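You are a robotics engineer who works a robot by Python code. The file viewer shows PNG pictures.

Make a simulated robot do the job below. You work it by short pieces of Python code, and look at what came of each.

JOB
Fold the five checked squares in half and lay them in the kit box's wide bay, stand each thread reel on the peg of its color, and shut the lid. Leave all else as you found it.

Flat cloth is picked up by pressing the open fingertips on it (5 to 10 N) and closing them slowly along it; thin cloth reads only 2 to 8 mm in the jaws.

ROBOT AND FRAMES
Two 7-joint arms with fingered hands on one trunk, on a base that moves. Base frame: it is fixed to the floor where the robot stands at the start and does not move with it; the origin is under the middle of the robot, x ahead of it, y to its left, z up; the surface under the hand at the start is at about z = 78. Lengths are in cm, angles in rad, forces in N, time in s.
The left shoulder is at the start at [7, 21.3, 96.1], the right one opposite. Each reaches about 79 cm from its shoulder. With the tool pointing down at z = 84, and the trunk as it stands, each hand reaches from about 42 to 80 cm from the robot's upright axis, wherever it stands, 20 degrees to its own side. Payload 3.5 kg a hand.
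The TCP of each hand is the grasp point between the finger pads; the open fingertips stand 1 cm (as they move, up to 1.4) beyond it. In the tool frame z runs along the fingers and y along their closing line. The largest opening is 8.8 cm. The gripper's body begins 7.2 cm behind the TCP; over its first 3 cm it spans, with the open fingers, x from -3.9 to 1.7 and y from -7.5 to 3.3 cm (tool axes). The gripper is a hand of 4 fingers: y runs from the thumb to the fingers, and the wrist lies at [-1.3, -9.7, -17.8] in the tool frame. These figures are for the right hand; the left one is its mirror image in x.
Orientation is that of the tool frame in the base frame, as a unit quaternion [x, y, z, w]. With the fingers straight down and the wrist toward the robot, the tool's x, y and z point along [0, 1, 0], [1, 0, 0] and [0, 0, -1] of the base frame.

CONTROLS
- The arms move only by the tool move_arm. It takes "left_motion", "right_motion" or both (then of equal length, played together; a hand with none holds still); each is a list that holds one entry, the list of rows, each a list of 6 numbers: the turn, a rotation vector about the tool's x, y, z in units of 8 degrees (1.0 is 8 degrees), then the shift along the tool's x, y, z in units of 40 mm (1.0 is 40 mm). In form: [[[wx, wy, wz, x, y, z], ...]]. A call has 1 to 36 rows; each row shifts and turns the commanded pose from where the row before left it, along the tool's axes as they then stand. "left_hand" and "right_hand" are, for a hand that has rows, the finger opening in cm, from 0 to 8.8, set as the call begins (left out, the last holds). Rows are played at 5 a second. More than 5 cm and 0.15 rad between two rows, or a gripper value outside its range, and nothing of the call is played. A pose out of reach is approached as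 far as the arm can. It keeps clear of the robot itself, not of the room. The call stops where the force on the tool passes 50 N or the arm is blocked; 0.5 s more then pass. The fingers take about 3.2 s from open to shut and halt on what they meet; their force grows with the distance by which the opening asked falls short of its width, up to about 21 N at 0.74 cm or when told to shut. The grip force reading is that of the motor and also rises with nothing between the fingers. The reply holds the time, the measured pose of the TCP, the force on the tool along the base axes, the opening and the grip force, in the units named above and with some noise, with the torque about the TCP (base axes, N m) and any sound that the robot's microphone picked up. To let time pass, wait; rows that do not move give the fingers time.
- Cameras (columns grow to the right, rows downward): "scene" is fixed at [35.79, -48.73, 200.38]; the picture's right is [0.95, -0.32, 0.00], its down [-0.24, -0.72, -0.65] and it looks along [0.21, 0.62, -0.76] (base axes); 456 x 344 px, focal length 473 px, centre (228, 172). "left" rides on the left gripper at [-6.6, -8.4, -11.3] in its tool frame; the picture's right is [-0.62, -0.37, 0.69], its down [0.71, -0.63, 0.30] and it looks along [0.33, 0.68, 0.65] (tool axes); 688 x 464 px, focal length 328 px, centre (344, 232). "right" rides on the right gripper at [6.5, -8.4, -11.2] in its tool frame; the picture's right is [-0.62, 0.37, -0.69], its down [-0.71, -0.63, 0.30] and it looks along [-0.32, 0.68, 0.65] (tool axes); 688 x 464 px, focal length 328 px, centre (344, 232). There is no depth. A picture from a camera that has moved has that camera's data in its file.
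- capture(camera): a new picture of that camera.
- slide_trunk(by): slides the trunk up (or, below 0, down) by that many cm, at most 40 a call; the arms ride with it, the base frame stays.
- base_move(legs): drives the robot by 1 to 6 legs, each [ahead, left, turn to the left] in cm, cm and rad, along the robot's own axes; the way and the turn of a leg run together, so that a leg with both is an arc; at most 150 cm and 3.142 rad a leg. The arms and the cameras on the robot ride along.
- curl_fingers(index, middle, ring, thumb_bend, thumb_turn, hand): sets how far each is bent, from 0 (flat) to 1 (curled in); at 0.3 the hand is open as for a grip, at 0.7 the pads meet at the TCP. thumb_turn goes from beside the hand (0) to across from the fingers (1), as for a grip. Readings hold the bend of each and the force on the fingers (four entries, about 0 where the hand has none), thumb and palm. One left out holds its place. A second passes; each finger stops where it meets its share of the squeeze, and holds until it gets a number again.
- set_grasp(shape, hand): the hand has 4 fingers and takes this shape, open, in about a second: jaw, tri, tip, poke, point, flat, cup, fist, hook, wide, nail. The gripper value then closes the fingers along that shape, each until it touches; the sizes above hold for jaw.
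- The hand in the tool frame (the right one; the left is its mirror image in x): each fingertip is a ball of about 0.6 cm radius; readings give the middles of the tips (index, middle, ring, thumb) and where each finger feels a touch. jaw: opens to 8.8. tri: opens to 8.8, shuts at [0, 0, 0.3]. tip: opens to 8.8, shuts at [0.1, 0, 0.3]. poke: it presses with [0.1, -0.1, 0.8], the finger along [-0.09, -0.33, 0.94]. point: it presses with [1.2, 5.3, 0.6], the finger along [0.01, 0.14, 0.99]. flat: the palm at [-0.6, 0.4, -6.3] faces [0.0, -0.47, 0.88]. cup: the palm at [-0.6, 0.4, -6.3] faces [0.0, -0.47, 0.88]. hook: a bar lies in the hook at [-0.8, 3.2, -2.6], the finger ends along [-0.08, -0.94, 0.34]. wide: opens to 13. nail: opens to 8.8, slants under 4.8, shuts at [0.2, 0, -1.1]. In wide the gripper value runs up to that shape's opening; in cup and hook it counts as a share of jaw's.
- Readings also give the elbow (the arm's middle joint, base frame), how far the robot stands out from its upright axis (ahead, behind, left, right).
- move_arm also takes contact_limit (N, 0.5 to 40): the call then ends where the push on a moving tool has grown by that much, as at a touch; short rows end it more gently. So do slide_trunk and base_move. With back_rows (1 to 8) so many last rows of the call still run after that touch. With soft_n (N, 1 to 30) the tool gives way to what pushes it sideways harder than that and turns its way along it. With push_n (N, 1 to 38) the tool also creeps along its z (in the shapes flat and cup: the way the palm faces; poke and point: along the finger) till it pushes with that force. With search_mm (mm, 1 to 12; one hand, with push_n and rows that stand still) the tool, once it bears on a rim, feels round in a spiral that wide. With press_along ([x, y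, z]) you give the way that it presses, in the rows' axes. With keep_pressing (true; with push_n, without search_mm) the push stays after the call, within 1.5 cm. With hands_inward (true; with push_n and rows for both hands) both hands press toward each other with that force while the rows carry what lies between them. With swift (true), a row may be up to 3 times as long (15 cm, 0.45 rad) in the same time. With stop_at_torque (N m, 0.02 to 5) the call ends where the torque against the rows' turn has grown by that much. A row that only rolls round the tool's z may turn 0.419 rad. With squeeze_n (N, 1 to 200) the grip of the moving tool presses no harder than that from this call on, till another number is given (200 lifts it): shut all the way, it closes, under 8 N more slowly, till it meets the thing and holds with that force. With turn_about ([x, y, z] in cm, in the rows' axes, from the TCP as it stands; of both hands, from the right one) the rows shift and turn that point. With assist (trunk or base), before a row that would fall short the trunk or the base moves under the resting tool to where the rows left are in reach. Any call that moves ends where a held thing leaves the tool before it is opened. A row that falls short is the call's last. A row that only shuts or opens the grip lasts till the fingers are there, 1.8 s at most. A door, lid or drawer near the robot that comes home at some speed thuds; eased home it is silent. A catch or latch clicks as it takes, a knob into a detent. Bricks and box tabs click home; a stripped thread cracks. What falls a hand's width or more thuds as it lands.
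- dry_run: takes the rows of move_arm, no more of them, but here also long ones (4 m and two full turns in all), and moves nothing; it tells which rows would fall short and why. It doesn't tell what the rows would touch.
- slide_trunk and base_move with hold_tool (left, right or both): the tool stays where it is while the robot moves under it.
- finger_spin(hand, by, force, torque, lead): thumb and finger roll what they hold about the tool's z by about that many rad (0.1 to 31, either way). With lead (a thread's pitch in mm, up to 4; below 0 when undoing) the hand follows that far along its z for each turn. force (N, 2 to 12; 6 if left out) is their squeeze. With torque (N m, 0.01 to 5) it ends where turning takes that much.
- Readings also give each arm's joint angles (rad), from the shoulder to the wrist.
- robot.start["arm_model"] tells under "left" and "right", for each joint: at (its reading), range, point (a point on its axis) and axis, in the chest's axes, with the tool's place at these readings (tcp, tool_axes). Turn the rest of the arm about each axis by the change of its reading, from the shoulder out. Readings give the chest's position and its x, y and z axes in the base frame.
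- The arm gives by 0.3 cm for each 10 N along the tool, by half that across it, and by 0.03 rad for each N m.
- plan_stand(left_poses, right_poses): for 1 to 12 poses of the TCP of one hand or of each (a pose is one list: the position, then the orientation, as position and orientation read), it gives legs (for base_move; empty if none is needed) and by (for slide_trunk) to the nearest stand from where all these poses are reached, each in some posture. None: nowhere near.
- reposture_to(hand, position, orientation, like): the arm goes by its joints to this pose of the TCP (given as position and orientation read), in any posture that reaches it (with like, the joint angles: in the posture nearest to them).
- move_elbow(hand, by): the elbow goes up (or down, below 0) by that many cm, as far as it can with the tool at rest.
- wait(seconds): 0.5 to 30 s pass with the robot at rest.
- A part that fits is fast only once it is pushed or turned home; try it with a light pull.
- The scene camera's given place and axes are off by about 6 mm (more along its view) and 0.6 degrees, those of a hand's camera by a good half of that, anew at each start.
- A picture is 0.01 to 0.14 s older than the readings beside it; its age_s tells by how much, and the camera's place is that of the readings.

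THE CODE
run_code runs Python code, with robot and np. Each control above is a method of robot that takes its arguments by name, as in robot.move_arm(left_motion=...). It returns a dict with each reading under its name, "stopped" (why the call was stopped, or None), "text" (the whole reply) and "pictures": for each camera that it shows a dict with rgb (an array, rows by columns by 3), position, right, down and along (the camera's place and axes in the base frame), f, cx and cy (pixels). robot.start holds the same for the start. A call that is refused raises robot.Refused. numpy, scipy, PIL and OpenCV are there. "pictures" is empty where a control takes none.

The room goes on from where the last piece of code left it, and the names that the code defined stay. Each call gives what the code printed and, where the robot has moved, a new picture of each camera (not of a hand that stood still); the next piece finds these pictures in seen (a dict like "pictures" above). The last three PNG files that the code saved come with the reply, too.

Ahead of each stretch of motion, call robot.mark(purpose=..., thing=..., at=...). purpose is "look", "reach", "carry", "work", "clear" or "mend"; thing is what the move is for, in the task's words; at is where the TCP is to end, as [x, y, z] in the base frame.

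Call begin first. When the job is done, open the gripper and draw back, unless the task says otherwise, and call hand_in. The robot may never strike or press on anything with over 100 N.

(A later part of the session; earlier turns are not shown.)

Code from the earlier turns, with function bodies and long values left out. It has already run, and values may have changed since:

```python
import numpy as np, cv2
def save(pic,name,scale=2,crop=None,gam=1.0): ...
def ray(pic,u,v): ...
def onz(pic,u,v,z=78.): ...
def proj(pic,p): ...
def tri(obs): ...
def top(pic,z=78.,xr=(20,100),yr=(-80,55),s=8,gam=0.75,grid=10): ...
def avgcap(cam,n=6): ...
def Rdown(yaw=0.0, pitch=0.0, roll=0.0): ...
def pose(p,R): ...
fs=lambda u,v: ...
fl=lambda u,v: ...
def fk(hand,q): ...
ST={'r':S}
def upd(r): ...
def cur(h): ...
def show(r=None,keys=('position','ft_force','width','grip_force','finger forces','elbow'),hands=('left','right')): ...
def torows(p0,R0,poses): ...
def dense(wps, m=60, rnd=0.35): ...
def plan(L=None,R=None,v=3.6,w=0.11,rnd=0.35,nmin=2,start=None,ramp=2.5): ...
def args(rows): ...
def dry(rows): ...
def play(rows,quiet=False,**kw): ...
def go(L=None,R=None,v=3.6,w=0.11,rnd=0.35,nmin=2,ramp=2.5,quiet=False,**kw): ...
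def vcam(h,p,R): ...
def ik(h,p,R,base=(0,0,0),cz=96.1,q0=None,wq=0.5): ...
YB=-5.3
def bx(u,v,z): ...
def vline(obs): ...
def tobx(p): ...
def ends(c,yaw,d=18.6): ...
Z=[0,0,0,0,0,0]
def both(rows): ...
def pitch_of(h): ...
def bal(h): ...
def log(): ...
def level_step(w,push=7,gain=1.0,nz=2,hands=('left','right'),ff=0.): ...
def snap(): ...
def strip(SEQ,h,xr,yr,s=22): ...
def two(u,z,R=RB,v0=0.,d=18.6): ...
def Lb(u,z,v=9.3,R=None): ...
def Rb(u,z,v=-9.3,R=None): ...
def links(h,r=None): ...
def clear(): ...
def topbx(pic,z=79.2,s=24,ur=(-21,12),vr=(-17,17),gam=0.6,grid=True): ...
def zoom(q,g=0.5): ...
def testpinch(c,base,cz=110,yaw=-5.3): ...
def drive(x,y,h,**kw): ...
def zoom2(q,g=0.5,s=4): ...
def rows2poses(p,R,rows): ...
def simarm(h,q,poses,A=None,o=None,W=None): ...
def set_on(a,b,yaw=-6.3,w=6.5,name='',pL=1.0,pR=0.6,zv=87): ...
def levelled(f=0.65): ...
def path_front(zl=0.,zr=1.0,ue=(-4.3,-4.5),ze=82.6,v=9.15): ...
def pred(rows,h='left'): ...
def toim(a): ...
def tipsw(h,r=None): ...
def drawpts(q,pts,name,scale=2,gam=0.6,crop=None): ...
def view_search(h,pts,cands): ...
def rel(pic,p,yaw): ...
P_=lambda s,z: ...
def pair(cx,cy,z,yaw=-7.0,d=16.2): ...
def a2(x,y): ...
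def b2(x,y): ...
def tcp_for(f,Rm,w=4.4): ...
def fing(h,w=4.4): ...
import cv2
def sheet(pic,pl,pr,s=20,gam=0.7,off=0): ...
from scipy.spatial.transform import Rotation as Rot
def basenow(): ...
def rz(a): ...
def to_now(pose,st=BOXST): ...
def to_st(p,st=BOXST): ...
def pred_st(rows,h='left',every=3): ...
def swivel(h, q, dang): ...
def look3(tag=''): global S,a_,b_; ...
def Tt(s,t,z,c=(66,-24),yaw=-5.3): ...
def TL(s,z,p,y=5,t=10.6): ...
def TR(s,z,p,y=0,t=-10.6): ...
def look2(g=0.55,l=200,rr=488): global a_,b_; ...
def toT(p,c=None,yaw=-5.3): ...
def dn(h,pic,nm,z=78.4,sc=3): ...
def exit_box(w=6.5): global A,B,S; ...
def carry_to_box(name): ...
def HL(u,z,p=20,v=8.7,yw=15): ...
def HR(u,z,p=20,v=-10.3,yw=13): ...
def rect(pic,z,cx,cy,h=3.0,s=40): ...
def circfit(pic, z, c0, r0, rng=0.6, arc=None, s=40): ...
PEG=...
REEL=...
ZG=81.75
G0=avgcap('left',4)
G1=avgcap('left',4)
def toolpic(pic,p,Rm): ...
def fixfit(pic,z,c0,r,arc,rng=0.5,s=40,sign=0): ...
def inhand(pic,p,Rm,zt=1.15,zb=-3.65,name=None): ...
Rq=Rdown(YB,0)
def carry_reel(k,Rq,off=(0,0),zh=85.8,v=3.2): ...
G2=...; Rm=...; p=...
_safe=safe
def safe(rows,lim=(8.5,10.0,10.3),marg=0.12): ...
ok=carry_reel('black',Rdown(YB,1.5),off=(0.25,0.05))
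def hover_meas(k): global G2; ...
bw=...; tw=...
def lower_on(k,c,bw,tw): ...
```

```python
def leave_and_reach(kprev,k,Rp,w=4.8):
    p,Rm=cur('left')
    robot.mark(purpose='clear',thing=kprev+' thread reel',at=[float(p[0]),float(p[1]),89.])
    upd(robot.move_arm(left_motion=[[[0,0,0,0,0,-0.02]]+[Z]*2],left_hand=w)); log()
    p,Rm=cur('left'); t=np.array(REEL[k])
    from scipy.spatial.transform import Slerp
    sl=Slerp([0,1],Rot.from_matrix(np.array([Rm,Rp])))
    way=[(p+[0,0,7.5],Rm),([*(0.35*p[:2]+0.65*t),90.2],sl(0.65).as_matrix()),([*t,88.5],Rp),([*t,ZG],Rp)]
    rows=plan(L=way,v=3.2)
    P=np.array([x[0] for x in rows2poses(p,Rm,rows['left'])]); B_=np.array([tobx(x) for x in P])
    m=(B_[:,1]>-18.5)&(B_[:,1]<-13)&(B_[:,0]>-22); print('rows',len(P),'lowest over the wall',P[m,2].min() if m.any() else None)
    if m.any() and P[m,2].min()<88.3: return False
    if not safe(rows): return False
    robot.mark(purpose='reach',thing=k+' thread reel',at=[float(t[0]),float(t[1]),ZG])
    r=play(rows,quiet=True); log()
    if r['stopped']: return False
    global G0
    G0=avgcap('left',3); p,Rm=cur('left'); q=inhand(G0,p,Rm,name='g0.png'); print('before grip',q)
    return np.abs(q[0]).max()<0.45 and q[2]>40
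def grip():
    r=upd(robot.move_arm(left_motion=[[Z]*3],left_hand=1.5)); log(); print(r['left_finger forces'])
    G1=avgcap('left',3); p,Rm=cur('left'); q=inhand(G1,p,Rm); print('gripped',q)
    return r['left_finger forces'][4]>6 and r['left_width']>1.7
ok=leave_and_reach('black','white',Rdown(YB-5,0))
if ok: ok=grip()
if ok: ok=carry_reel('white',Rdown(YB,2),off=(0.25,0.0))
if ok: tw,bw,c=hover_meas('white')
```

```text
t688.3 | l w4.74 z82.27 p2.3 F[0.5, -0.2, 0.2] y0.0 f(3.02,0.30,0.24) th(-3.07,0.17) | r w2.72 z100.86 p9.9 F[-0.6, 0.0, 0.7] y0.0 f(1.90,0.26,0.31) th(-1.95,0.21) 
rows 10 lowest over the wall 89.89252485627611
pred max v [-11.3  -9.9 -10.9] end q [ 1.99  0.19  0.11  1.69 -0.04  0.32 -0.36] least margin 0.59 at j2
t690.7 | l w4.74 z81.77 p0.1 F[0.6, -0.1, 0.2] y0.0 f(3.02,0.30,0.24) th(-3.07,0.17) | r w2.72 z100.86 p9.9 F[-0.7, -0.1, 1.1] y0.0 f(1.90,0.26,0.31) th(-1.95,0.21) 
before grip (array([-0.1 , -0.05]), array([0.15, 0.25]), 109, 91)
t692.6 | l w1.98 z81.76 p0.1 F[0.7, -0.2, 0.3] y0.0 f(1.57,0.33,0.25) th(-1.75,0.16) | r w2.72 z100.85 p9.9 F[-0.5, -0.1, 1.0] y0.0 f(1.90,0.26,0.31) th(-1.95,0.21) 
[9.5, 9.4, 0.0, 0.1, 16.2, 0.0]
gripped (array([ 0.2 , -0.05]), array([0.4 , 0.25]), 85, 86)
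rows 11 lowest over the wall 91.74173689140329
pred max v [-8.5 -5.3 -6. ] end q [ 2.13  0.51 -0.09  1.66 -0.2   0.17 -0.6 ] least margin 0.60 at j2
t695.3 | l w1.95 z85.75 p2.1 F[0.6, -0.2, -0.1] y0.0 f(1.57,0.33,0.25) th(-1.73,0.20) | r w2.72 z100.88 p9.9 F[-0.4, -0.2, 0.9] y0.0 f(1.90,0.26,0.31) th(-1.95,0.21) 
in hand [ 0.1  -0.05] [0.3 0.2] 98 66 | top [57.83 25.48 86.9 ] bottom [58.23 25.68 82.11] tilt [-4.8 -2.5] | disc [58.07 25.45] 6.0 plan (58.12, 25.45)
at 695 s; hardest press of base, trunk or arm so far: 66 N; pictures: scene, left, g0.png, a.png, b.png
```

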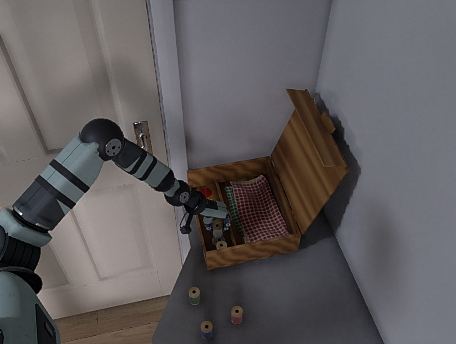

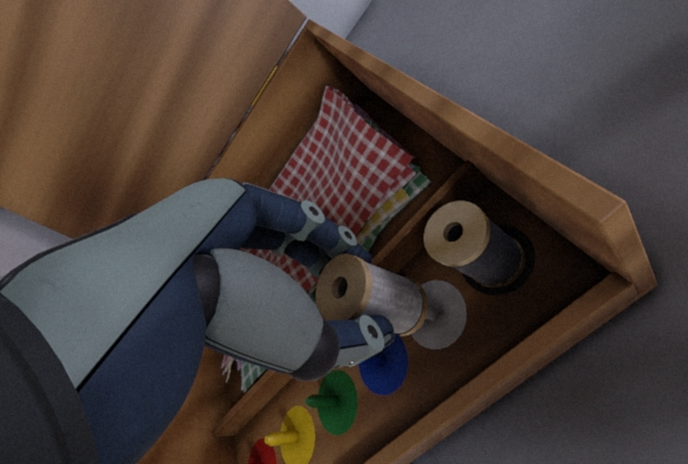

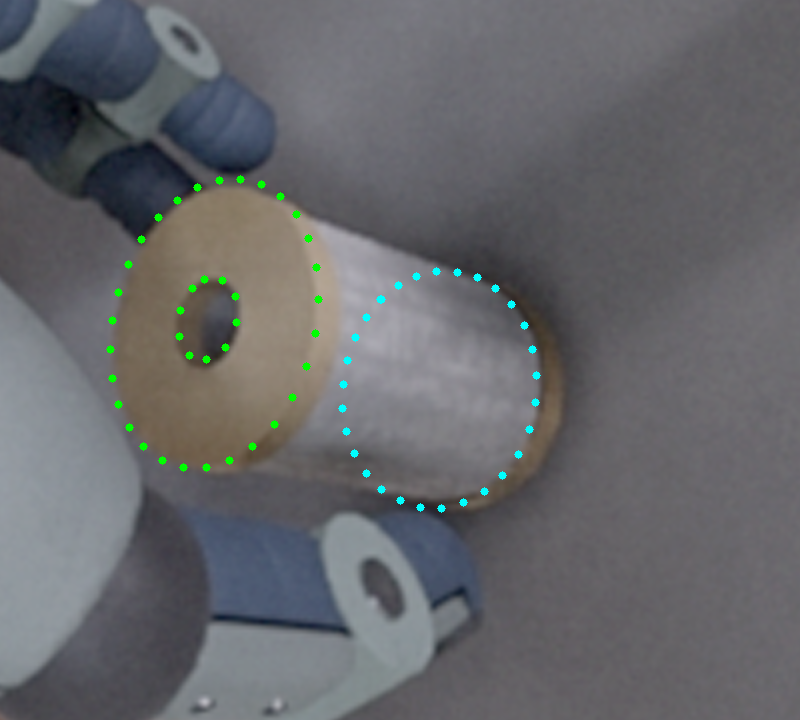

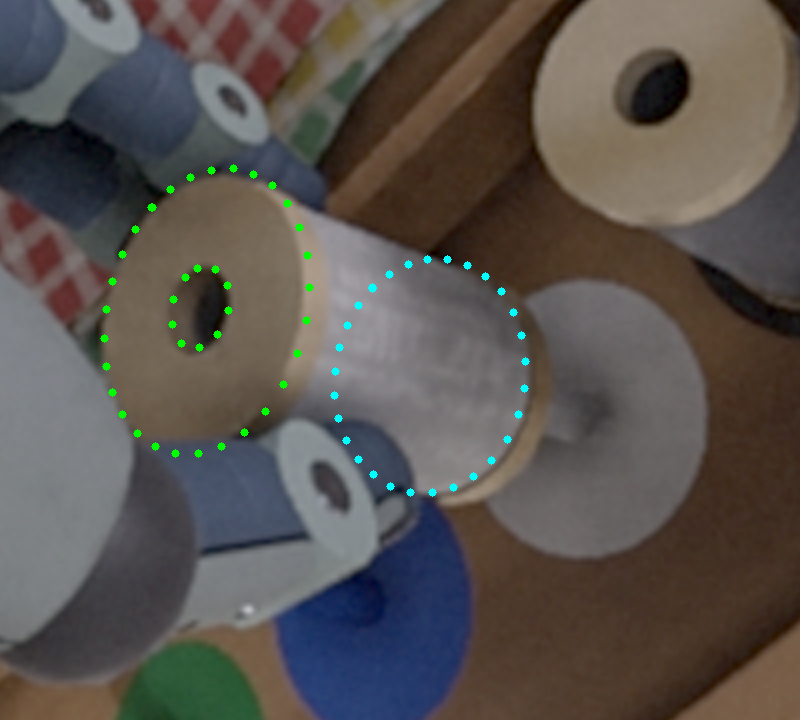

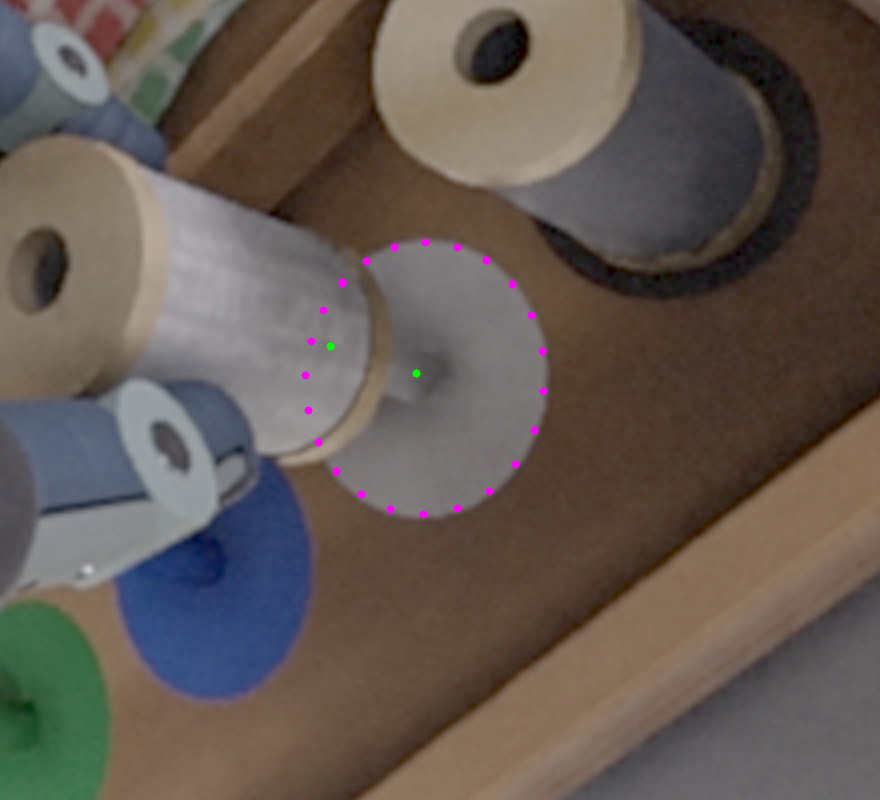

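```python
BIAS=np.array([0.25,0.3])
def hover_meas(k):
    global G2
    G2=avgcap('left',5); p,Rm=cur('left')
    t,b,st,sb=inhand(G2,p,Rm,name='a.png'); b=b-BIAS
    R0=Rdown(0,0); W=lambda c,z:p+Rm@R0.T@np.array([c[0],c[1],z])
    tw,bw=W(t,1.15),W(b,-3.65)
    c,q=fixfit(G2,78.85,PEG[k],2.0,(0,360),0.4)
    print('in hand',t,b.round(2),st,sb,'| top',tw.round(2),'bottom',bw.round(2),'tilt',np.degrees((tw-bw)[:2]/4.8).round(1),'| disc',c.round(2),round(q,1),'plan',PEG[k])
    return tw,bw,c
tw,bw,c=hover_meas('white')
zb=lower_on('white',(58.1,25.5),bw,tw)
```

```text
in hand [ 0.1  -0.05] [ 0.15 -0.05] 98 68 | top [57.83 25.48 86.9 ] bottom [58.06 25.45 82.11] tilt [-2.7  0.3] | disc [58.07 25.45] 6.0 plan (58.12, 25.45)
t697.3 | l w1.98 z82.52 p0.2 F[-0.5, 0.0, 3.2] y-2.0 f(1.57,0.33,0.25) th(-1.88,0.23) | r w2.72 z100.89 p9.9 F[-0.3, 0.1, 0.6] y0.0 f(1.90,0.26,0.31) th(-1.95,0.21) 
stopped: None | reel bottom z 78.87 [-0.5, 0.0, 3.2] None
at 697 s; hardest press of base, trunk or arm so far: 66 N; pictures: scene, left, a.png
```

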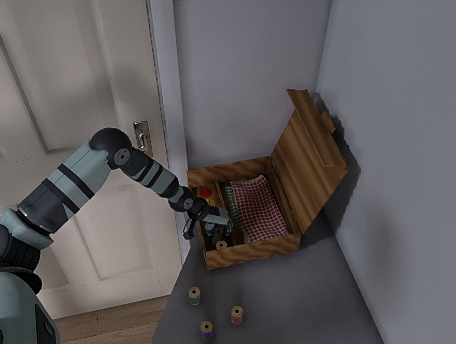

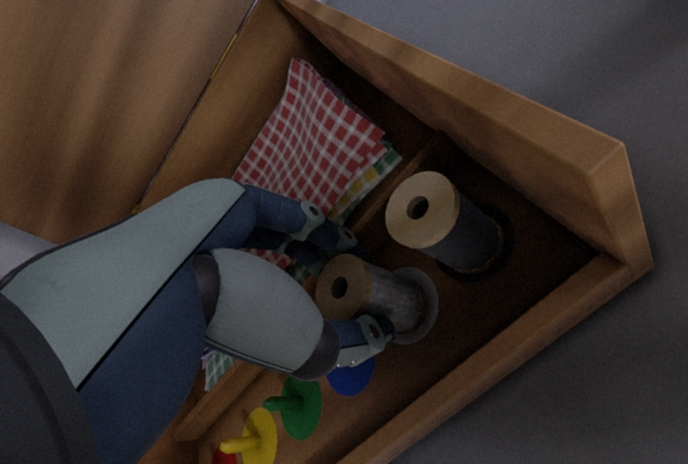

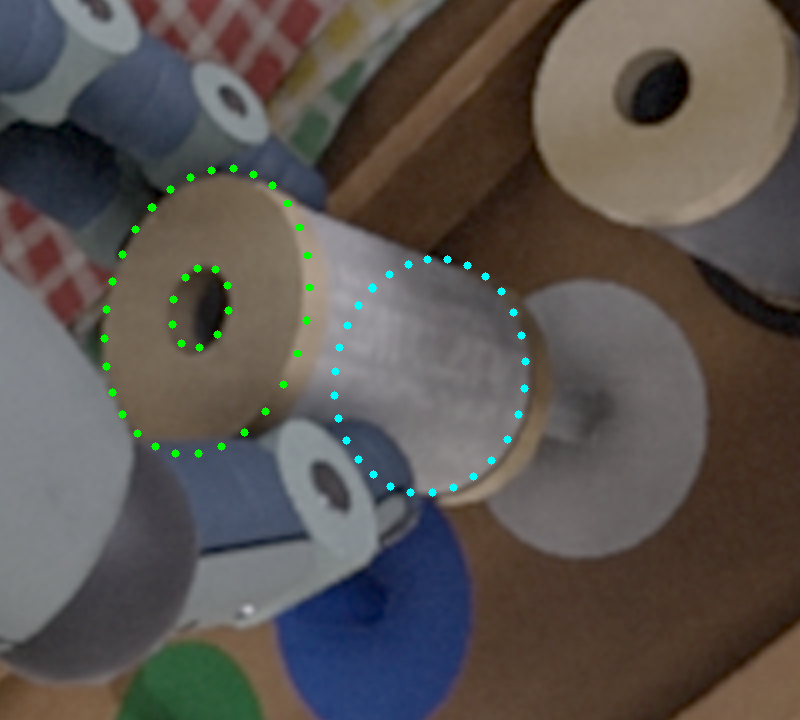

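```python
def do_reel(kprev,k,Rp,Rq):
    global BIAS,tw,bw,c
    if not leave_and_reach(kprev,k,Rp): return False
    p,Rm=cur('left'); t0,b0,_,_=inhand(G0,p,Rm); BIAS=b0-t0; print('bias',BIAS)
    if not grip(): return False
    if not carry_reel(k,Rq,off=(0.18,0.0)): return False
    tw,bw,c=hover_meas(k)
    if np.abs(c-PEG[k]).max()>0.3 or np.abs((tw-bw)[:2]).max()>0.4 or np.abs(bw[:2]-c).max()>0.6: print('check first'); return False
    zb=lower_on(k,0.6*c+0.4*(np.array(PEG[k])+[0.03,0.08]),bw,tw)
    return zb<79.15
print(do_reel('white','blue',Rdown(YB-10,0),Rdown(YB,0.5)))
```

```text
t699.3 | l w4.74 z82.38 p0.0 F[0.7, -0.2, 0.2] y0.0 f(3.02,0.45,0.28) th(-3.07,0.20) | r w2.72 z100.88 p9.9 F[-0.5, 0.1, 0.8] y0.0 f(1.90,0.26,0.31) th(-1.95,0.21) 
rows 15 lowest over the wall 90.04187027331305
pred max v [-8.8 -5.1 -5.7] end q [ 2.06 -0.08  0.28  2.09  0.17  0.67 -0.06] least margin 0.31 at j4
t702.9 | l w4.74 z81.62 p-0.2 F[0.7, -0.2, 0.4] y0.0 f(3.02,0.45,0.28) th(-3.07,0.20) | r w2.72 z100.87 p9.9 F[-0.5, 0.0, 1.1] y0.0 f(1.90,0.26,0.31) th(-1.95,0.21) 
before grip (array([ 0.3 , -0.15]), array([ 0.35, -0.15]), 123, 52)
bias [0.05 0.  ]
t704.8 | l w1.86 z81.65 p-0.2 F[0.6, -0.4, 0.6] y0.0 f(1.55,0.50,0.31) th(-1.73,0.22) | r w2.72 z100.87 p9.9 F[-0.4, -0.2, 1.1] y0.0 f(1.90,0.26,0.31) th(-1.95,0.21) 
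[9.0, 6.2, 0.0, 0.0, 14.4, 0.1]
gripped (array([ 0.2 , -0.25]), array([ 0.15, -0.15]), 110, 57)
rows 16 lowest over the wall 92.3
pred max v [-6.6 -1.1 -1.2] end q [ 2.11  0.59 -0.11  1.52 -0.22  0.02 -0.66] least margin 0.31 at j4
t708.5 | l w1.98 z85.66 p0.6 F[0.6, -0.2, 0.1] y0.0 f(1.48,0.33,0.18) th(-1.73,0.22) | r w2.72 z100.89 p9.9 F[-0.6, 0.2, 1.0] y0.0 f(1.90,0.26,0.31) th(-1.95,0.21) 
in hand [ 0.2 -0.3] [ 0.1 -0.2] 86 98 | top [58.53 29.92 86.81] bottom [58.49 30.   82.01] tilt [ 0.5 -1. ] | disc [58.48 30.17] 4.7 plan (58.53, 30.17)
t710.5 | l w2.02 z82.42 p1.3 F[0.7, 0.1, 3.2] y-4.9 f(1.48,0.33,0.18) th(-1.69,0.26) | r w2.72 z100.91 p9.9 F[-0.8, 0.1, 1.1] y0.0 f(1.90,0.26,0.31) th(-1.95,0.21) 
stopped: None | reel bottom z 78.78 [0.7, 0.1, 3.2] None
True
at 710 s; hardest press of base, trunk or arm so far: 66 N; pictures: scene, left, g0.png, a.png
```

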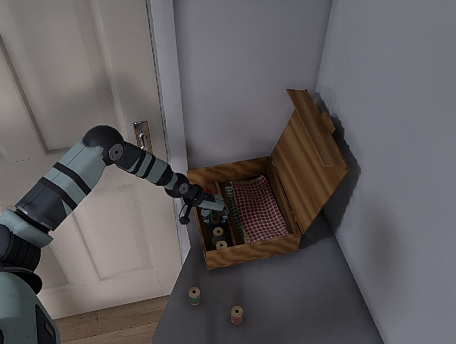

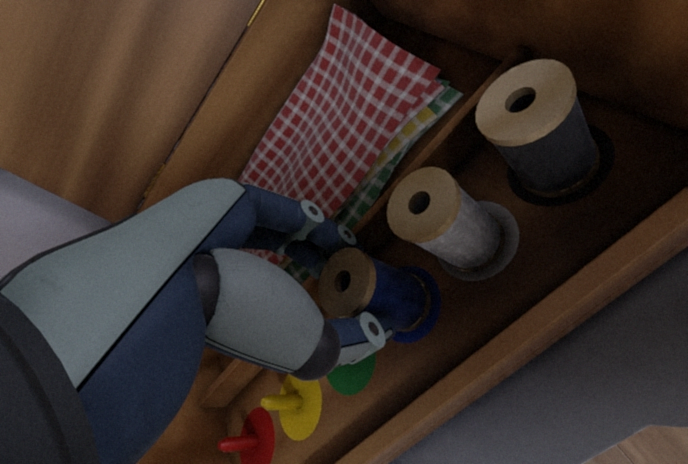

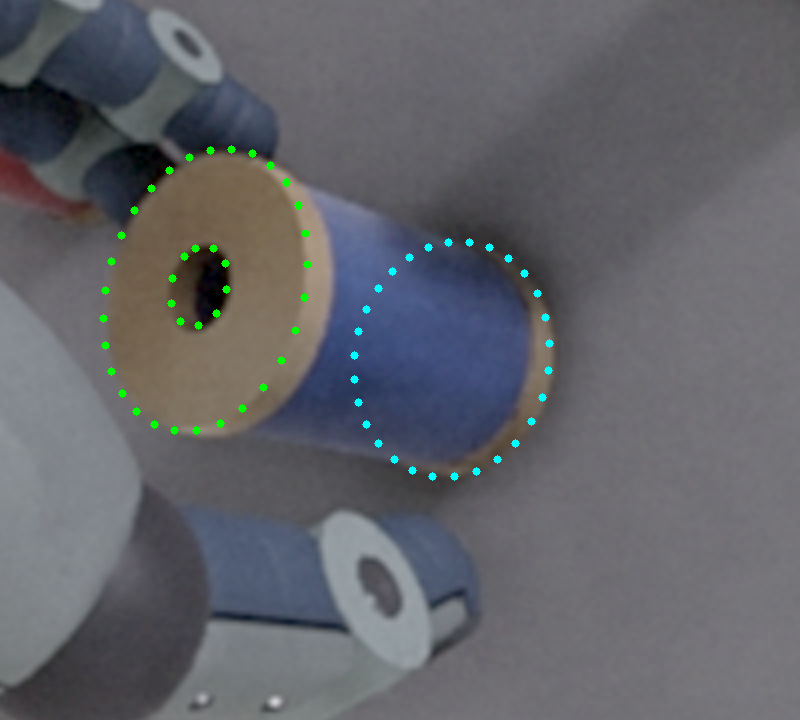

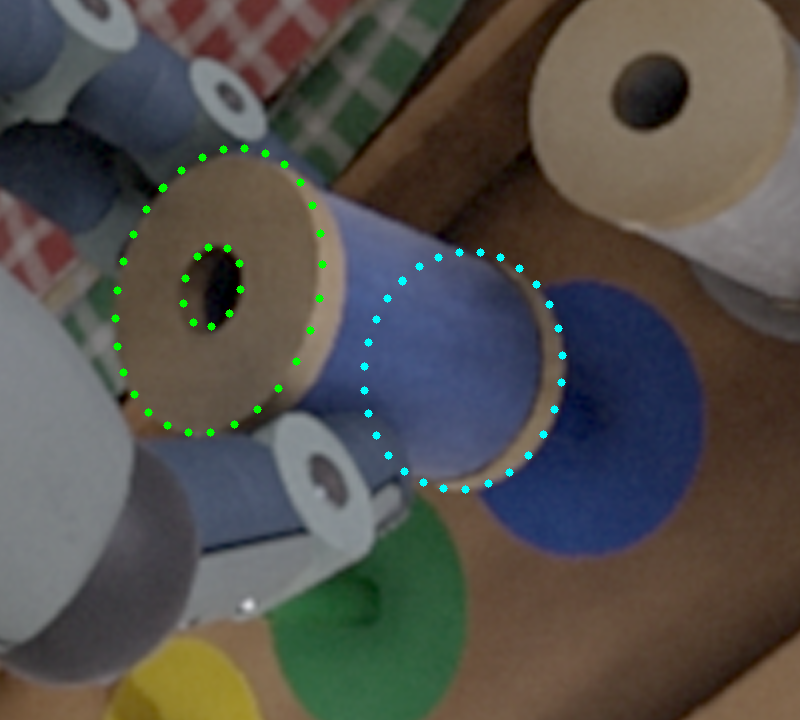

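```python
print(do_reel('blue','green',Rdown(YB-8,0),Rdown(YB,0.5)))
```

```text
t712.4 | l w4.77 z82.35 p1.2 F[0.6, -0.2, 0.3] y0.0 f(3.04,0.42,0.30) th(-3.15,0.12) | r w2.72 z100.89 p9.9 F[-0.8, 0.1, 0.9] y0.0 f(1.90,0.26,0.31) th(-1.95,0.21) 
rows 14 lowest over the wall 90.01376796298524
pred max v [-5.8 -0.4 -0.6] end q [ 2.07  0.29  0.1   2.15 -0.09  0.67 -0.54] least margin 0.26 at j4
t715.6 | l w4.77 z81.73 p0.0 F[0.7, -0.1, 0.4] y0.0 f(3.04,0.42,0.30) th(-3.15,0.12) | r w2.72 z100.86 p9.9 F[-0.8, -0.1, 1.1] y0.0 f(1.90,0.26,0.31) th(-1.95,0.21) 
before grip (array([0.1 , 0.05]), array([0.2 , 0.15]), 140, 84)
bias [0.1 0.1]
t717.3 | l w2.08 z81.75 p0.0 F[0.6, -0.2, 0.3] y0.0 f(1.75,0.24,0.37) th(-1.57,0.18) | r w2.72 z100.85 p9.9 F[-0.9, 0.1, 1.0] y0.0 f(1.90,0.26,0.31) th(-1.95,0.21) 
[9.3, 7.9, 0.1, 0.1, 17.3, 0.0]
gripped (array([ 0.25, -0.05]), array([0.25, 0.1 ]), 125, 96)
rows 15 lowest over the wall 91.59782334879962
pred max v [-4.7  3.1  3.5] end q [ 2.06  0.67 -0.12  1.37 -0.27 -0.1  -0.7 ] least margin 0.26 at j4
t720.8 | l w2.11 z85.82 p0.8 F[0.5, -0.1, 0.1] y0.0 f(1.67,0.30,0.37) th(-1.67,0.18) | r w2.72 z100.89 p9.9 F[-0.5, -0.1, 0.9] y0.0 f(1.90,0.26,0.31) th(-1.95,0.21) 
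in hand [ 0.2  -0.05] [0.   0.05] 90 144 | top [59.03 34.93 86.97] bottom [58.91 35.06 82.17] tilt [ 1.5 -1.5] | disc [58.9  34.84] 5.0 plan (58.95, 34.89)
t723.1 | l w2.11 z82.61 p1.4 F[0.1, -1.0, 0.9] y0.0 f(1.67,0.30,0.37) th(-1.67,0.18) | r w2.72 z100.87 p9.9 F[-0.5, 0.0, 1.3] y0.0 f(1.90,0.26,0.31) th(-1.95,0.21) stopped in row 8 (left hand): the force on the tool changed by as much as was asked; the commanded pose now lies on the row's line, as far along as the tool got
stopped: stopped in row 8 (left hand): the force on the tool changed by as much as was asked; the commanded pose now lies on the row's line, as far along as the tool got | reel bottom z 78.96 [0.1, -1.0, 0.9] None
True
at 723 s; hardest press of base, trunk or arm so far: 66 N; pictures: scene, left, g0.png, a.png
```

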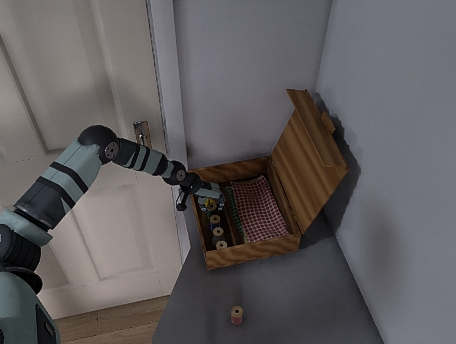

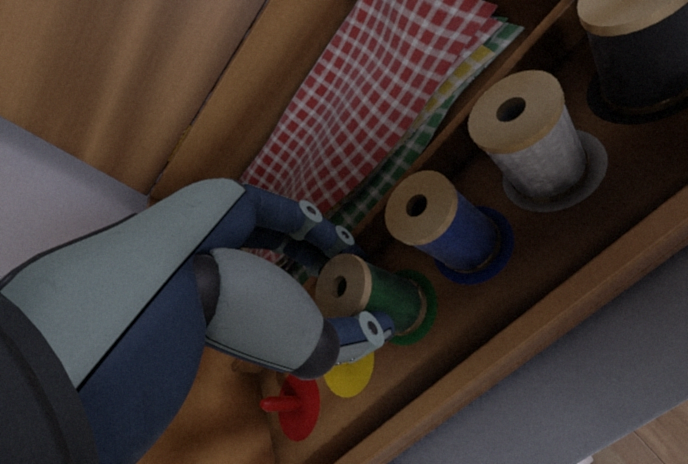

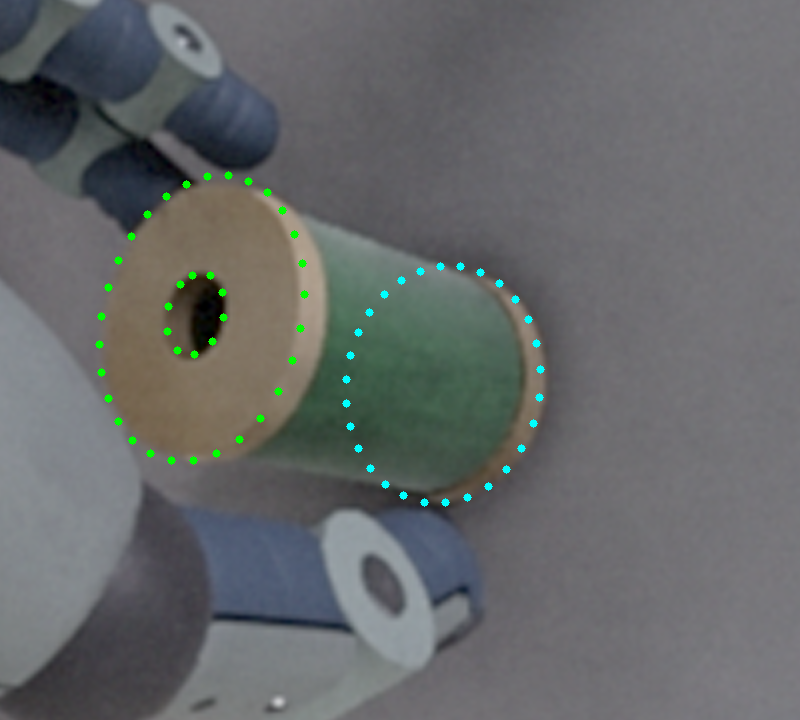

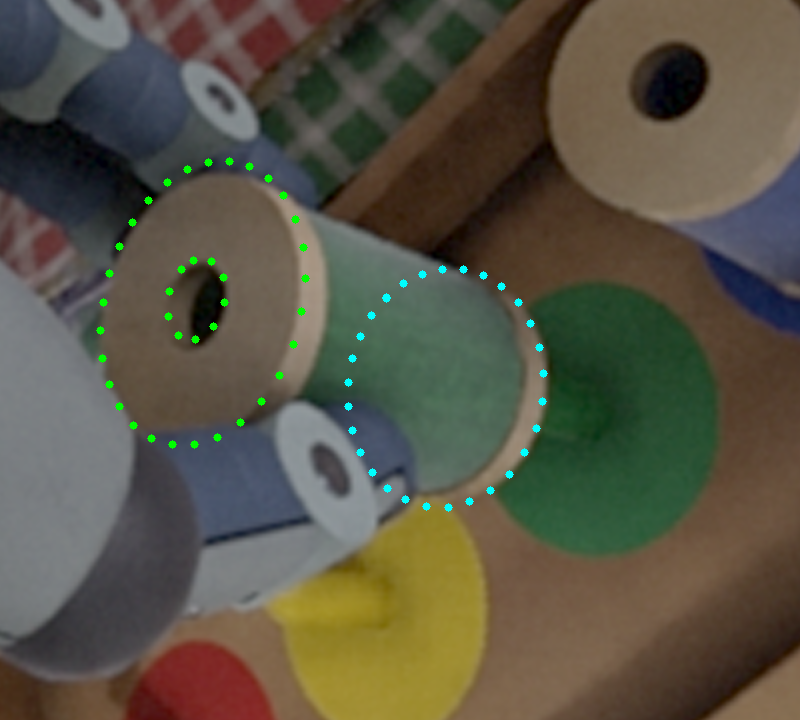

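```python
print(do_reel('green','yellow',Rdown(-28,0),Rdown(YB,0.8)))
```

```text
t725.1 | l w4.77 z82.57 p1.4 F[0.5, -0.2, 0.4] y0.0 f(3.00,0.32,0.30) th(-3.09,0.27) | r w2.72 z100.89 p9.9 F[-0.9, 0.0, 1.2] y0.0 f(1.90,0.26,0.31) th(-1.95,0.21) 
rows 20 lowest over the wall 90.14124241730286
pred max v [-4.2  3.6  3.8] end q [ 2.05 -0.22  0.41  2.03  0.18  0.61 -0.13] least margin 0.18 at j2
t730.3 | l w4.77 z81.73 p0.2 F[0.6, -0.3, 0.3] y0.0 f(3.00,0.32,0.30) th(-3.09,0.27) | r w2.72 z100.83 p9.9 F[-0.6, -0.2, 1.0] y0.0 f(1.90,0.26,0.31) th(-1.95,0.21) 
before grip (array([0.05, 0.05]), array([0.35, 0.35]), 141, 47)
bias [0.3 0.3]
t732.0 | l w2.05 z81.73 p0.2 F[0.6, -0.2, 0.2] y0.0 f(1.62,0.27,0.28) th(-1.71,0.19) | r w2.72 z100.83 p9.9 F[-0.6, -0.1, 0.9] y0.0 f(1.90,0.26,0.31) th(-1.95,0.21) 
[9.1, 8.9, 0.1, 0.1, 18.0, 0.1]
gripped (array([0.25, 0.1 ]), array([0.5, 0.4]), 128, 64)
rows 22 lowest over the wall 92.29540048508025
pred max v [-2.5  7.   8.2] end q [ 1.99  0.79 -0.03  1.18 -0.24 -0.25 -0.78] least margin 0.24 at j2
t737.4 | l w2.08 z85.72 p0.8 F[0.4, -0.1, 0.1] y0.0 f(1.62,0.25,0.28) th(-1.72,0.21) | r w2.72 z100.89 p9.9 F[-0.6, -0.3, 0.7] y0.0 f(1.90,0.26,0.31) th(-1.95,0.21) 
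in hand [0.1 0. ] [-0.25 -0.15] 78 69 | top [59.16 39.64 86.87] bottom [58.87 39.51 82.07] tilt [3.5 1.6] | disc [59.27 39.5 ] 5.4 plan (59.37, 39.6)
t738.8 | l w2.08 z85.24 p2.8 F[0.8, -0.3, 1.1] y0.0 f(1.62,0.25,0.28) th(-1.87,0.21) | r w2.72 z100.88 p9.9 F[-0.8, -0.7, 1.5] y-2.2 f(1.90,0.26,0.31) th(-1.95,0.21) stopped in row 4 (left hand): the force on the tool changed by as much as was asked; the commanded pose now lies on the row's line, as far along as the tool got
stopped: stopped in row 4 (left hand): the force on the tool changed by as much as was asked; the commanded pose now lies on the row's line, as far along as the tool got | reel bottom z 81.58 [0.8, -0.3, 1.1] None
False
at 739 s; hardest press of base, trunk or arm so far: 66 N; pictures: scene, left, g0.png, a.png
```

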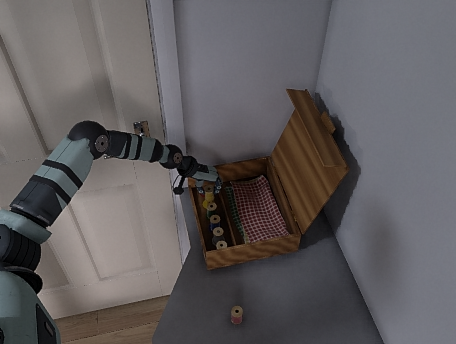

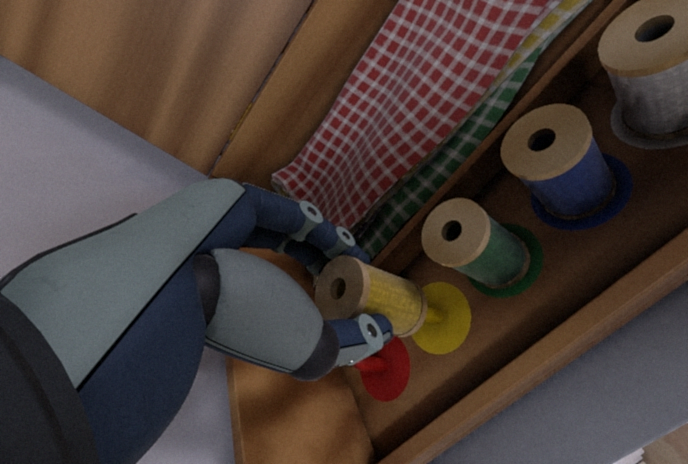

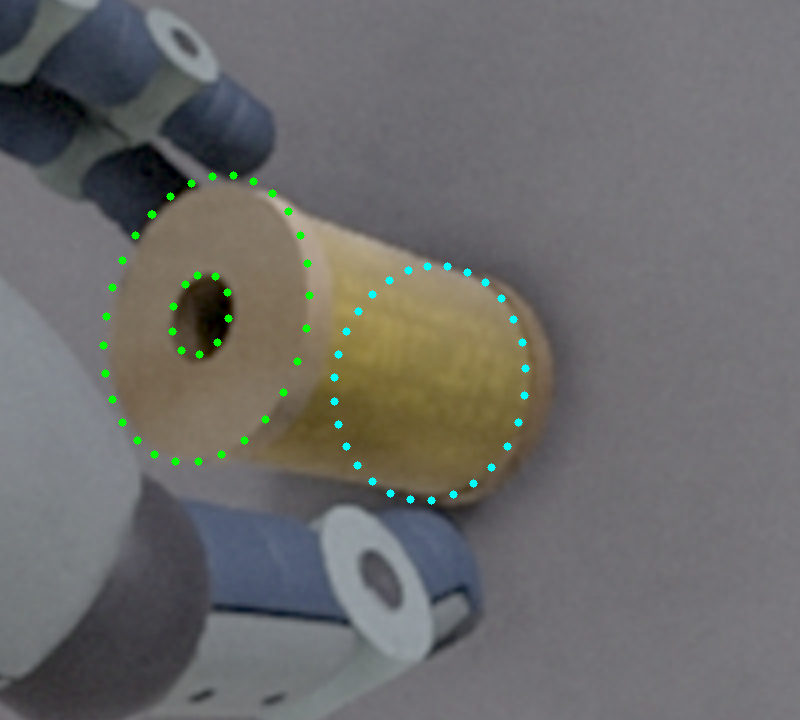

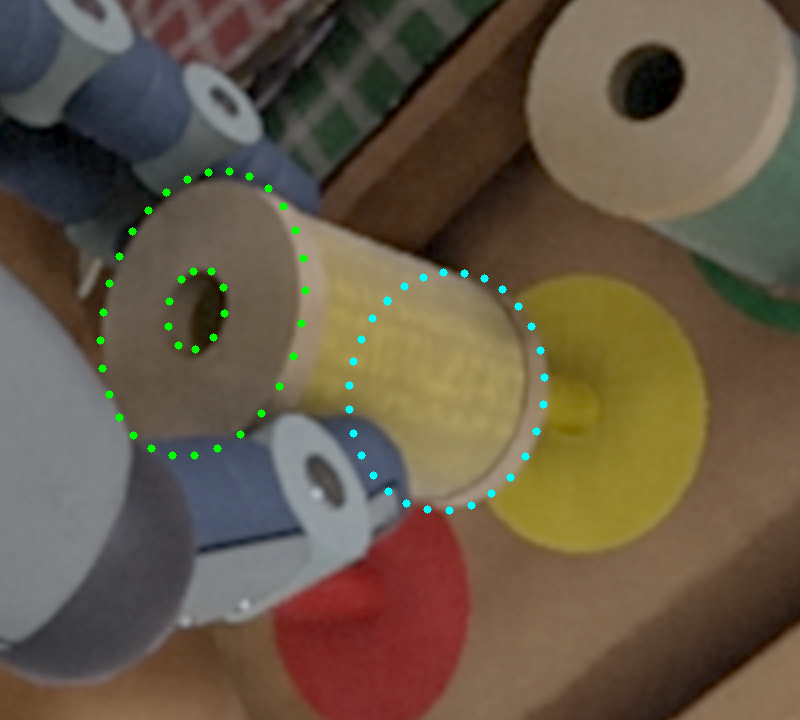

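```python
BIAS=np.array([0.08,0.07])
tw,bw,c=hover_meas('yellow')
p,Rm=cur('left'); ax=(tw-bw)/np.linalg.norm(tw-bw); Rc=Rot.from_rotvec(np.cross(ax,[0,0,1.])*0.8).as_matrix(); off=Rc@(bw-p); Rn=Rc@Rm
cc=0.6*c+0.4*(np.array(PEG['yellow'])+[0.03,0.08]); t=np.array([*cc,0])-[off[0],off[1],0]; print(t-p)
if np.abs((t-p)[:2]).max()<0.7:
    rows=plan(L=[([t[0],t[1],81.85-off[2]],Rn),([t[0],t[1],78.6-off[2]],Rn)],v=0.45,ramp=1,rnd=0.1)
    r=play(rows,contact_limit=5,quiet=True); log(); p,Rm=cur('left'); print('bottom',p[2]+off[2])
```

```text
in hand [0.15 0.1 ] [0.32 0.28] 78 44 | top [59.51 39.69 86.4 ] bottom [59.94 39.95 81.62] tilt [-5.1 -3. ] | disc [59.27 39.5 ] 5.5 plan (59.37, 39.6)
[ -0.35650127  -0.22201404 -85.24      ]
t741.2 | l w2.08 z82.64 p-0.7 F[1.5, 0.9, 1.7] y-3.1 f(1.62,0.25,0.28) th(-1.76,0.27) | r w2.72 z100.88 p9.9 F[-0.5, 0.0, 1.2] y0.0 f(1.90,0.26,0.31) th(-1.95,0.21) stopped in row 9 (left hand): the force on the tool changed by as much as was asked; the commanded pose now lies on the row's line, as far along as the tool got
bottom 78.9788107859502
at 741 s; hardest press of base, trunk or arm so far: 66 N; pictures: scene, left, a.png
```

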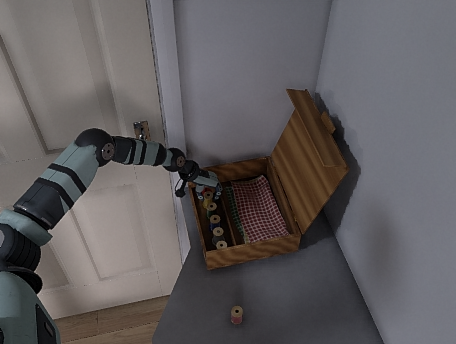

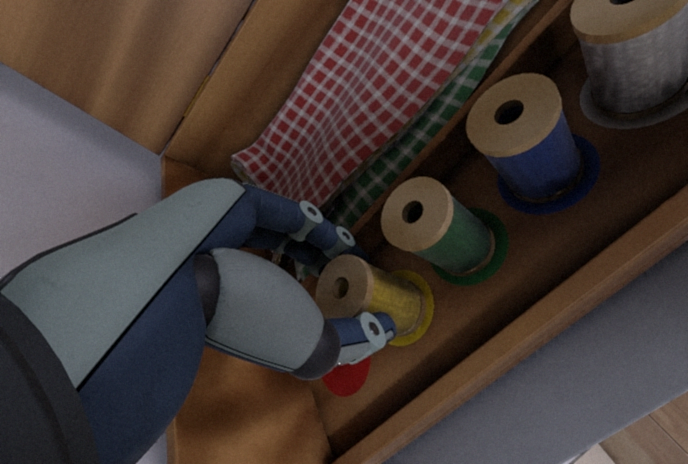

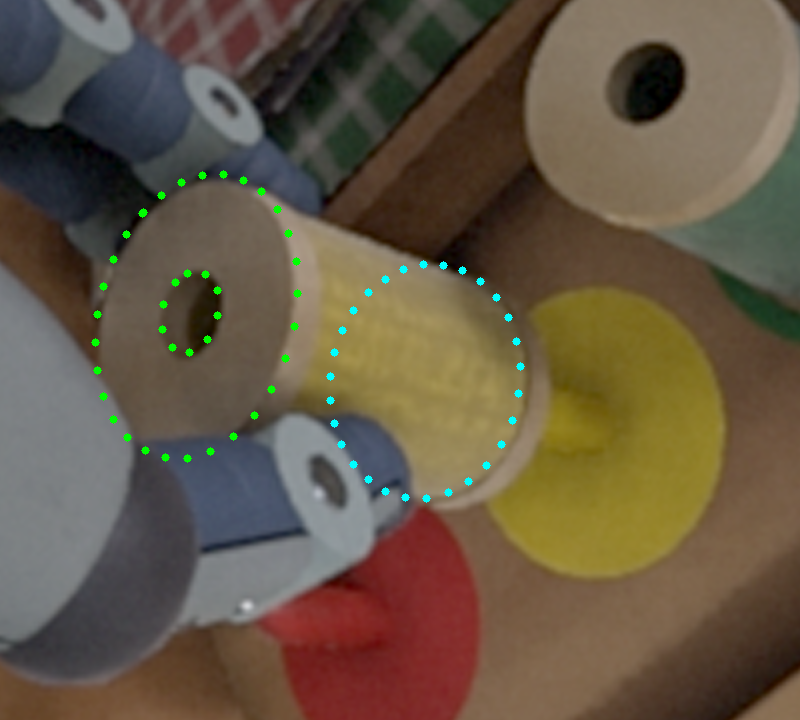

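```python
ROLL=16
Rroll=Rdown(0,0,0).T@Rdown(0,0,ROLL)
_inhand=inhand
def inhand(pic,p,Rm,zt=1.15,zb=-3.65,name=None): return _inhand(pic,p,Rm@Rroll.T,zt,zb,name)
ok=leave_and_reach('yellow','red',Rdown(-22,0,ROLL))
if ok: ok=grip()
if ok: ok=carry_reel('red',Rdown(YB-1,0.8,ROLL),off=(0.12,0.0),zh=86.0,v=3.0)
if ok:
    G2=avgcap('left',5); p,Rm=cur('left'); print(inhand(G2,p,Rm,name='a.png'), fixfit(G2,78.85,PEG['red'],2.0,(0,360),0.4),p,ST['r']['left_ft_force'])
```

```text
t743.1 | l w4.83 z82.67 p-0.8 F[0.5, -0.2, 0.1] y0.0 f(3.01,0.37,0.21) th(-3.04,0.29) | r w2.72 z100.89 p9.9 F[-0.7, -0.3, 1.2] y0.0 f(1.90,0.26,0.31) th(-1.95,0.21) 
rows 18 lowest over the wall 90.10774774004356
pred max v [-2.6  7.1  8.3] end q [ 1.99 -0.12  0.32  1.77  0.37  0.46 -0.27] least margin 0.28 at j2
t747.6 | l w4.83 z81.97 p0.2 F[0.6, -0.2, 0.3] y0.0 f(3.01,0.37,0.21) th(-3.04,0.29) | r w2.72 z100.85 p9.9 F[-0.7, 0.1, 0.9] y0.0 f(1.90,0.26,0.31) th(-1.95,0.21) 
before grip (array([-0.1 , -0.25]), array([ 0. , -0.1]), 126, 51)
t749.5 | l w1.98 z82.00 p0.2 F[0.8, 0.0, 0.5] y0.0 f(1.56,0.44,0.28) th(-1.74,0.18) | r w2.72 z100.85 p9.9 F[-0.9, 0.0, 1.1] y0.0 f(1.90,0.26,0.31) th(-1.95,0.21) 
[6.5, 4.1, 0.1, 0.0, 10.4, 0.0]
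gripped (array([-0.05, -0.4 ]), array([-0.05, -0.15]), 118, 68)
rows 21 lowest over the wall 92.00461387729283
pred max v [-4.   6.4  8.2] end q [ 1.98  0.7  -0.14  1.19 -0.2  -0.06 -0.87] least margin 0.28 at j2
t754.9 | l w2.02 z85.94 p0.9 F[0.7, -0.1, -0.2] y0.0 f(1.58,0.34,0.28) th(-1.74,0.18) | r w2.72 z100.90 p9.9 F[-0.5, -0.2, 0.9] y0.0 f(1.90,0.26,0.31) th(-1.95,0.21) 
(array([-0.1 , -0.45]), array([-0.1, -0.2]), 105, 187) (array([59.74, 44.22]), np.float32(5.0691333)) [59.5  44.33 85.94] [0.7, -0.1, -0.2]
at 755 s; hardest press of base, trunk or arm so far: 66 N; pictures: scene, left, g0.png, a.png
```

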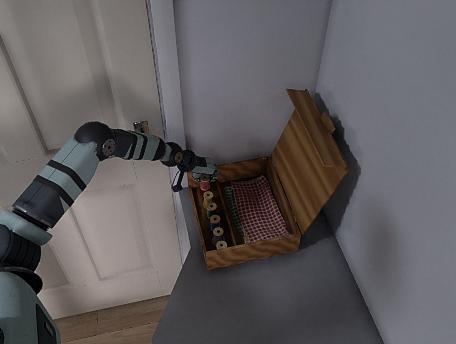

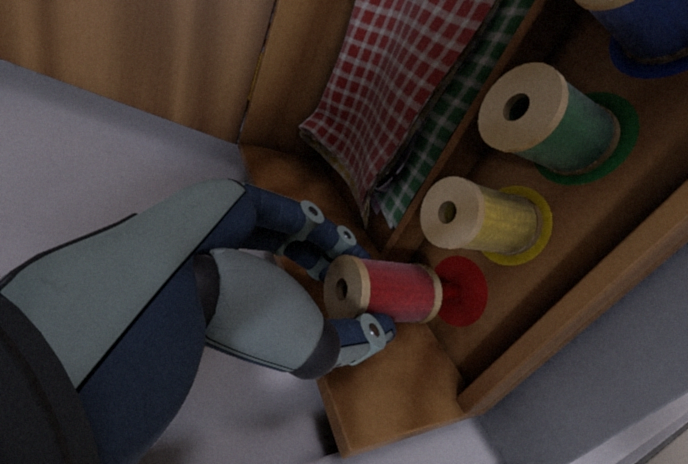

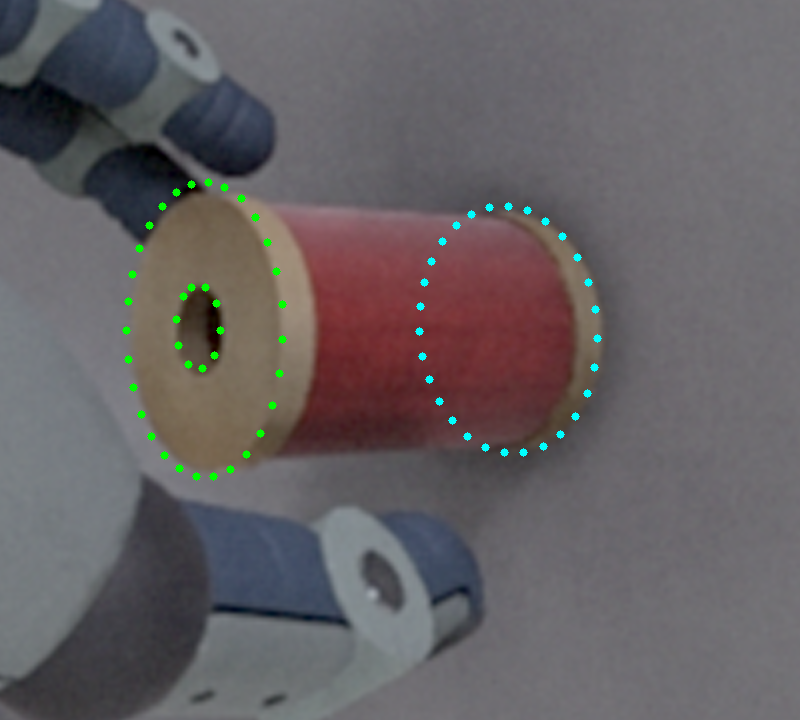

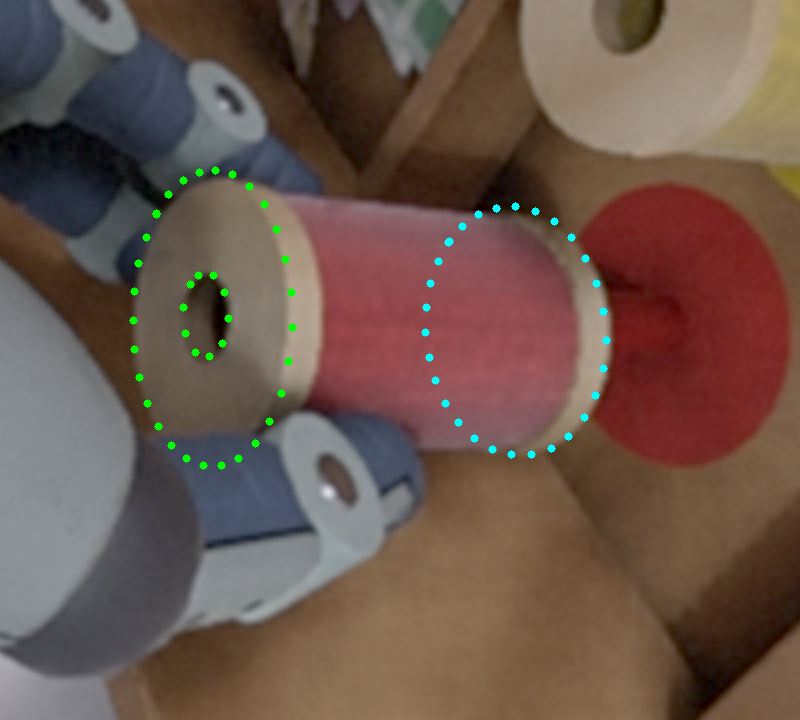

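```python
p,Rm=cur('left'); Rl_=Rm@Rroll.T; R0=Rdown(0,0)
t,b,_,_=inhand(G2,p,Rm,0.9,-3.9); b=b-[0.03,0.03]
W=lambda c,z:p+Rl_@R0.T@np.array([c[0],c[1],z]); tw,bw=W(t,0.9),W(b,-3.9); print(t,b,tw,bw)
c=np.array([59.77,44.29])
ax=(tw-bw)/np.linalg.norm(tw-bw); Rc=Rot.from_rotvec(np.cross(ax,[0,0,1.])*0.6).as_matrix(); off=Rc@(bw-p); Rn=Rc@Rm
tt=np.array([*c,0])-[off[0],off[1],0]; print(tt-p)
rows=plan(L=[([tt[0],tt[1],81.85-off[2]],Rn),([tt[0],tt[1],78.6-off[2]],Rn)],v=0.45,ramp=1,rnd=0.1)
if np.abs((tt-p)[:2]).max()<0.7 and safe(rows):
    r=play(rows,contact_limit=5,quiet=True); log(); p,Rm=cur('left'); print('bottom',p[2]+off[2])
```

```text
[ 0.2 -0.2] [-0.03 -0.08] [59.66405121 44.1076753  86.84203045] [59.5218598  44.26423416 82.03967988]
[  0.17894011   0.10195812 -85.94      ]
pred max v [-3.6  6.9  8.5] end q [ 1.85  0.71 -0.1   1.11 -0.25 -0.02 -0.84] least margin 0.98 at j1
t757.2 | l w2.11 z82.79 p2.2 F[1.1, 0.3, 2.8] y-6.7 f(1.50,0.26,0.16) th(-1.78,0.16) | r w2.72 z100.90 p9.9 F[-0.5, 0.0, 0.7] y0.0 f(1.90,0.26,0.31) th(-1.95,0.21) 
bottom 78.89271171337514
at 757 s; hardest press of base, trunk or arm so far: 66 N; pictures: scene, left
```

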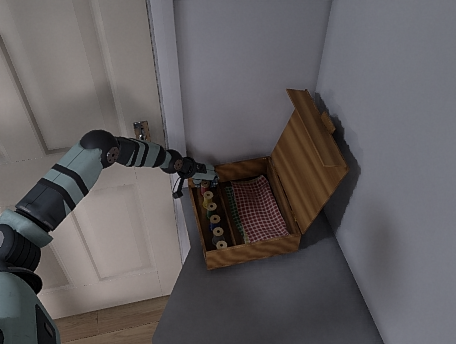

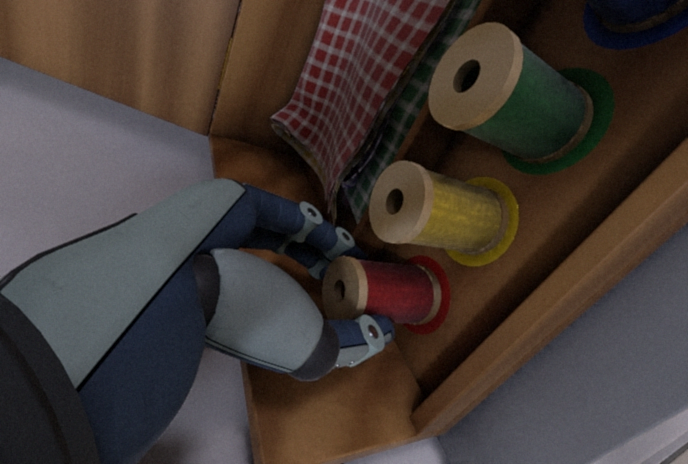

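```python
inhand=_inhand
p,Rm=cur('left')
robot.mark(purpose='clear',thing='red thread reel',at=[float(x) for x in bx(-12,4,97)])
upd(robot.move_arm(left_motion=[[[0,0,0,0,0,-0.02]]+[Z]*2],left_hand=4.6)); log()
p,Rm=cur('left')
rows=plan(L=[(p+[0,-0.2,7],Rm),(bx(-10,5,97),Rdown(YB,3,5))],v=2.6)
if safe(rows):
    play(rows,quiet=True); log()
    A=avgcap('left',4); S=avgcap('scene',6); LID0=A
    save(A,'a.png',2,None,0.55); save(S,'s.png',7,(250,75,370,245),0.6)
```

```text
t759.2 | l w4.54 z82.62 p2.1 F[0.9, -0.4, 0.4] y0.0 f(2.85,0.36,0.34) th(-2.98,0.26) | r w2.72 z100.90 p9.9 F[-0.4, 0.2, 0.6] y0.0 f(1.90,0.26,0.31) th(-1.95,0.21) 
pred max v [-3.6  6.9  8.5] end q [ 2.3   0.62 -0.15  1.32 -0.13 -0.26 -0.71] least margin 0.67 at j1
t761.6 | l w4.58 z97.04 p2.7 F[0.8, -0.2, 0.3] y0.0 f(2.85,0.36,0.34) th(-2.98,0.26) | r w2.72 z100.90 p9.9 F[-0.5, -0.1, 0.9] y0.0 f(1.90,0.26,0.31) th(-1.95,0.21)
at 762 s; hardest press of base, trunk or arm so far: 66 N; pictures: scene, left, a.png, s.png
```

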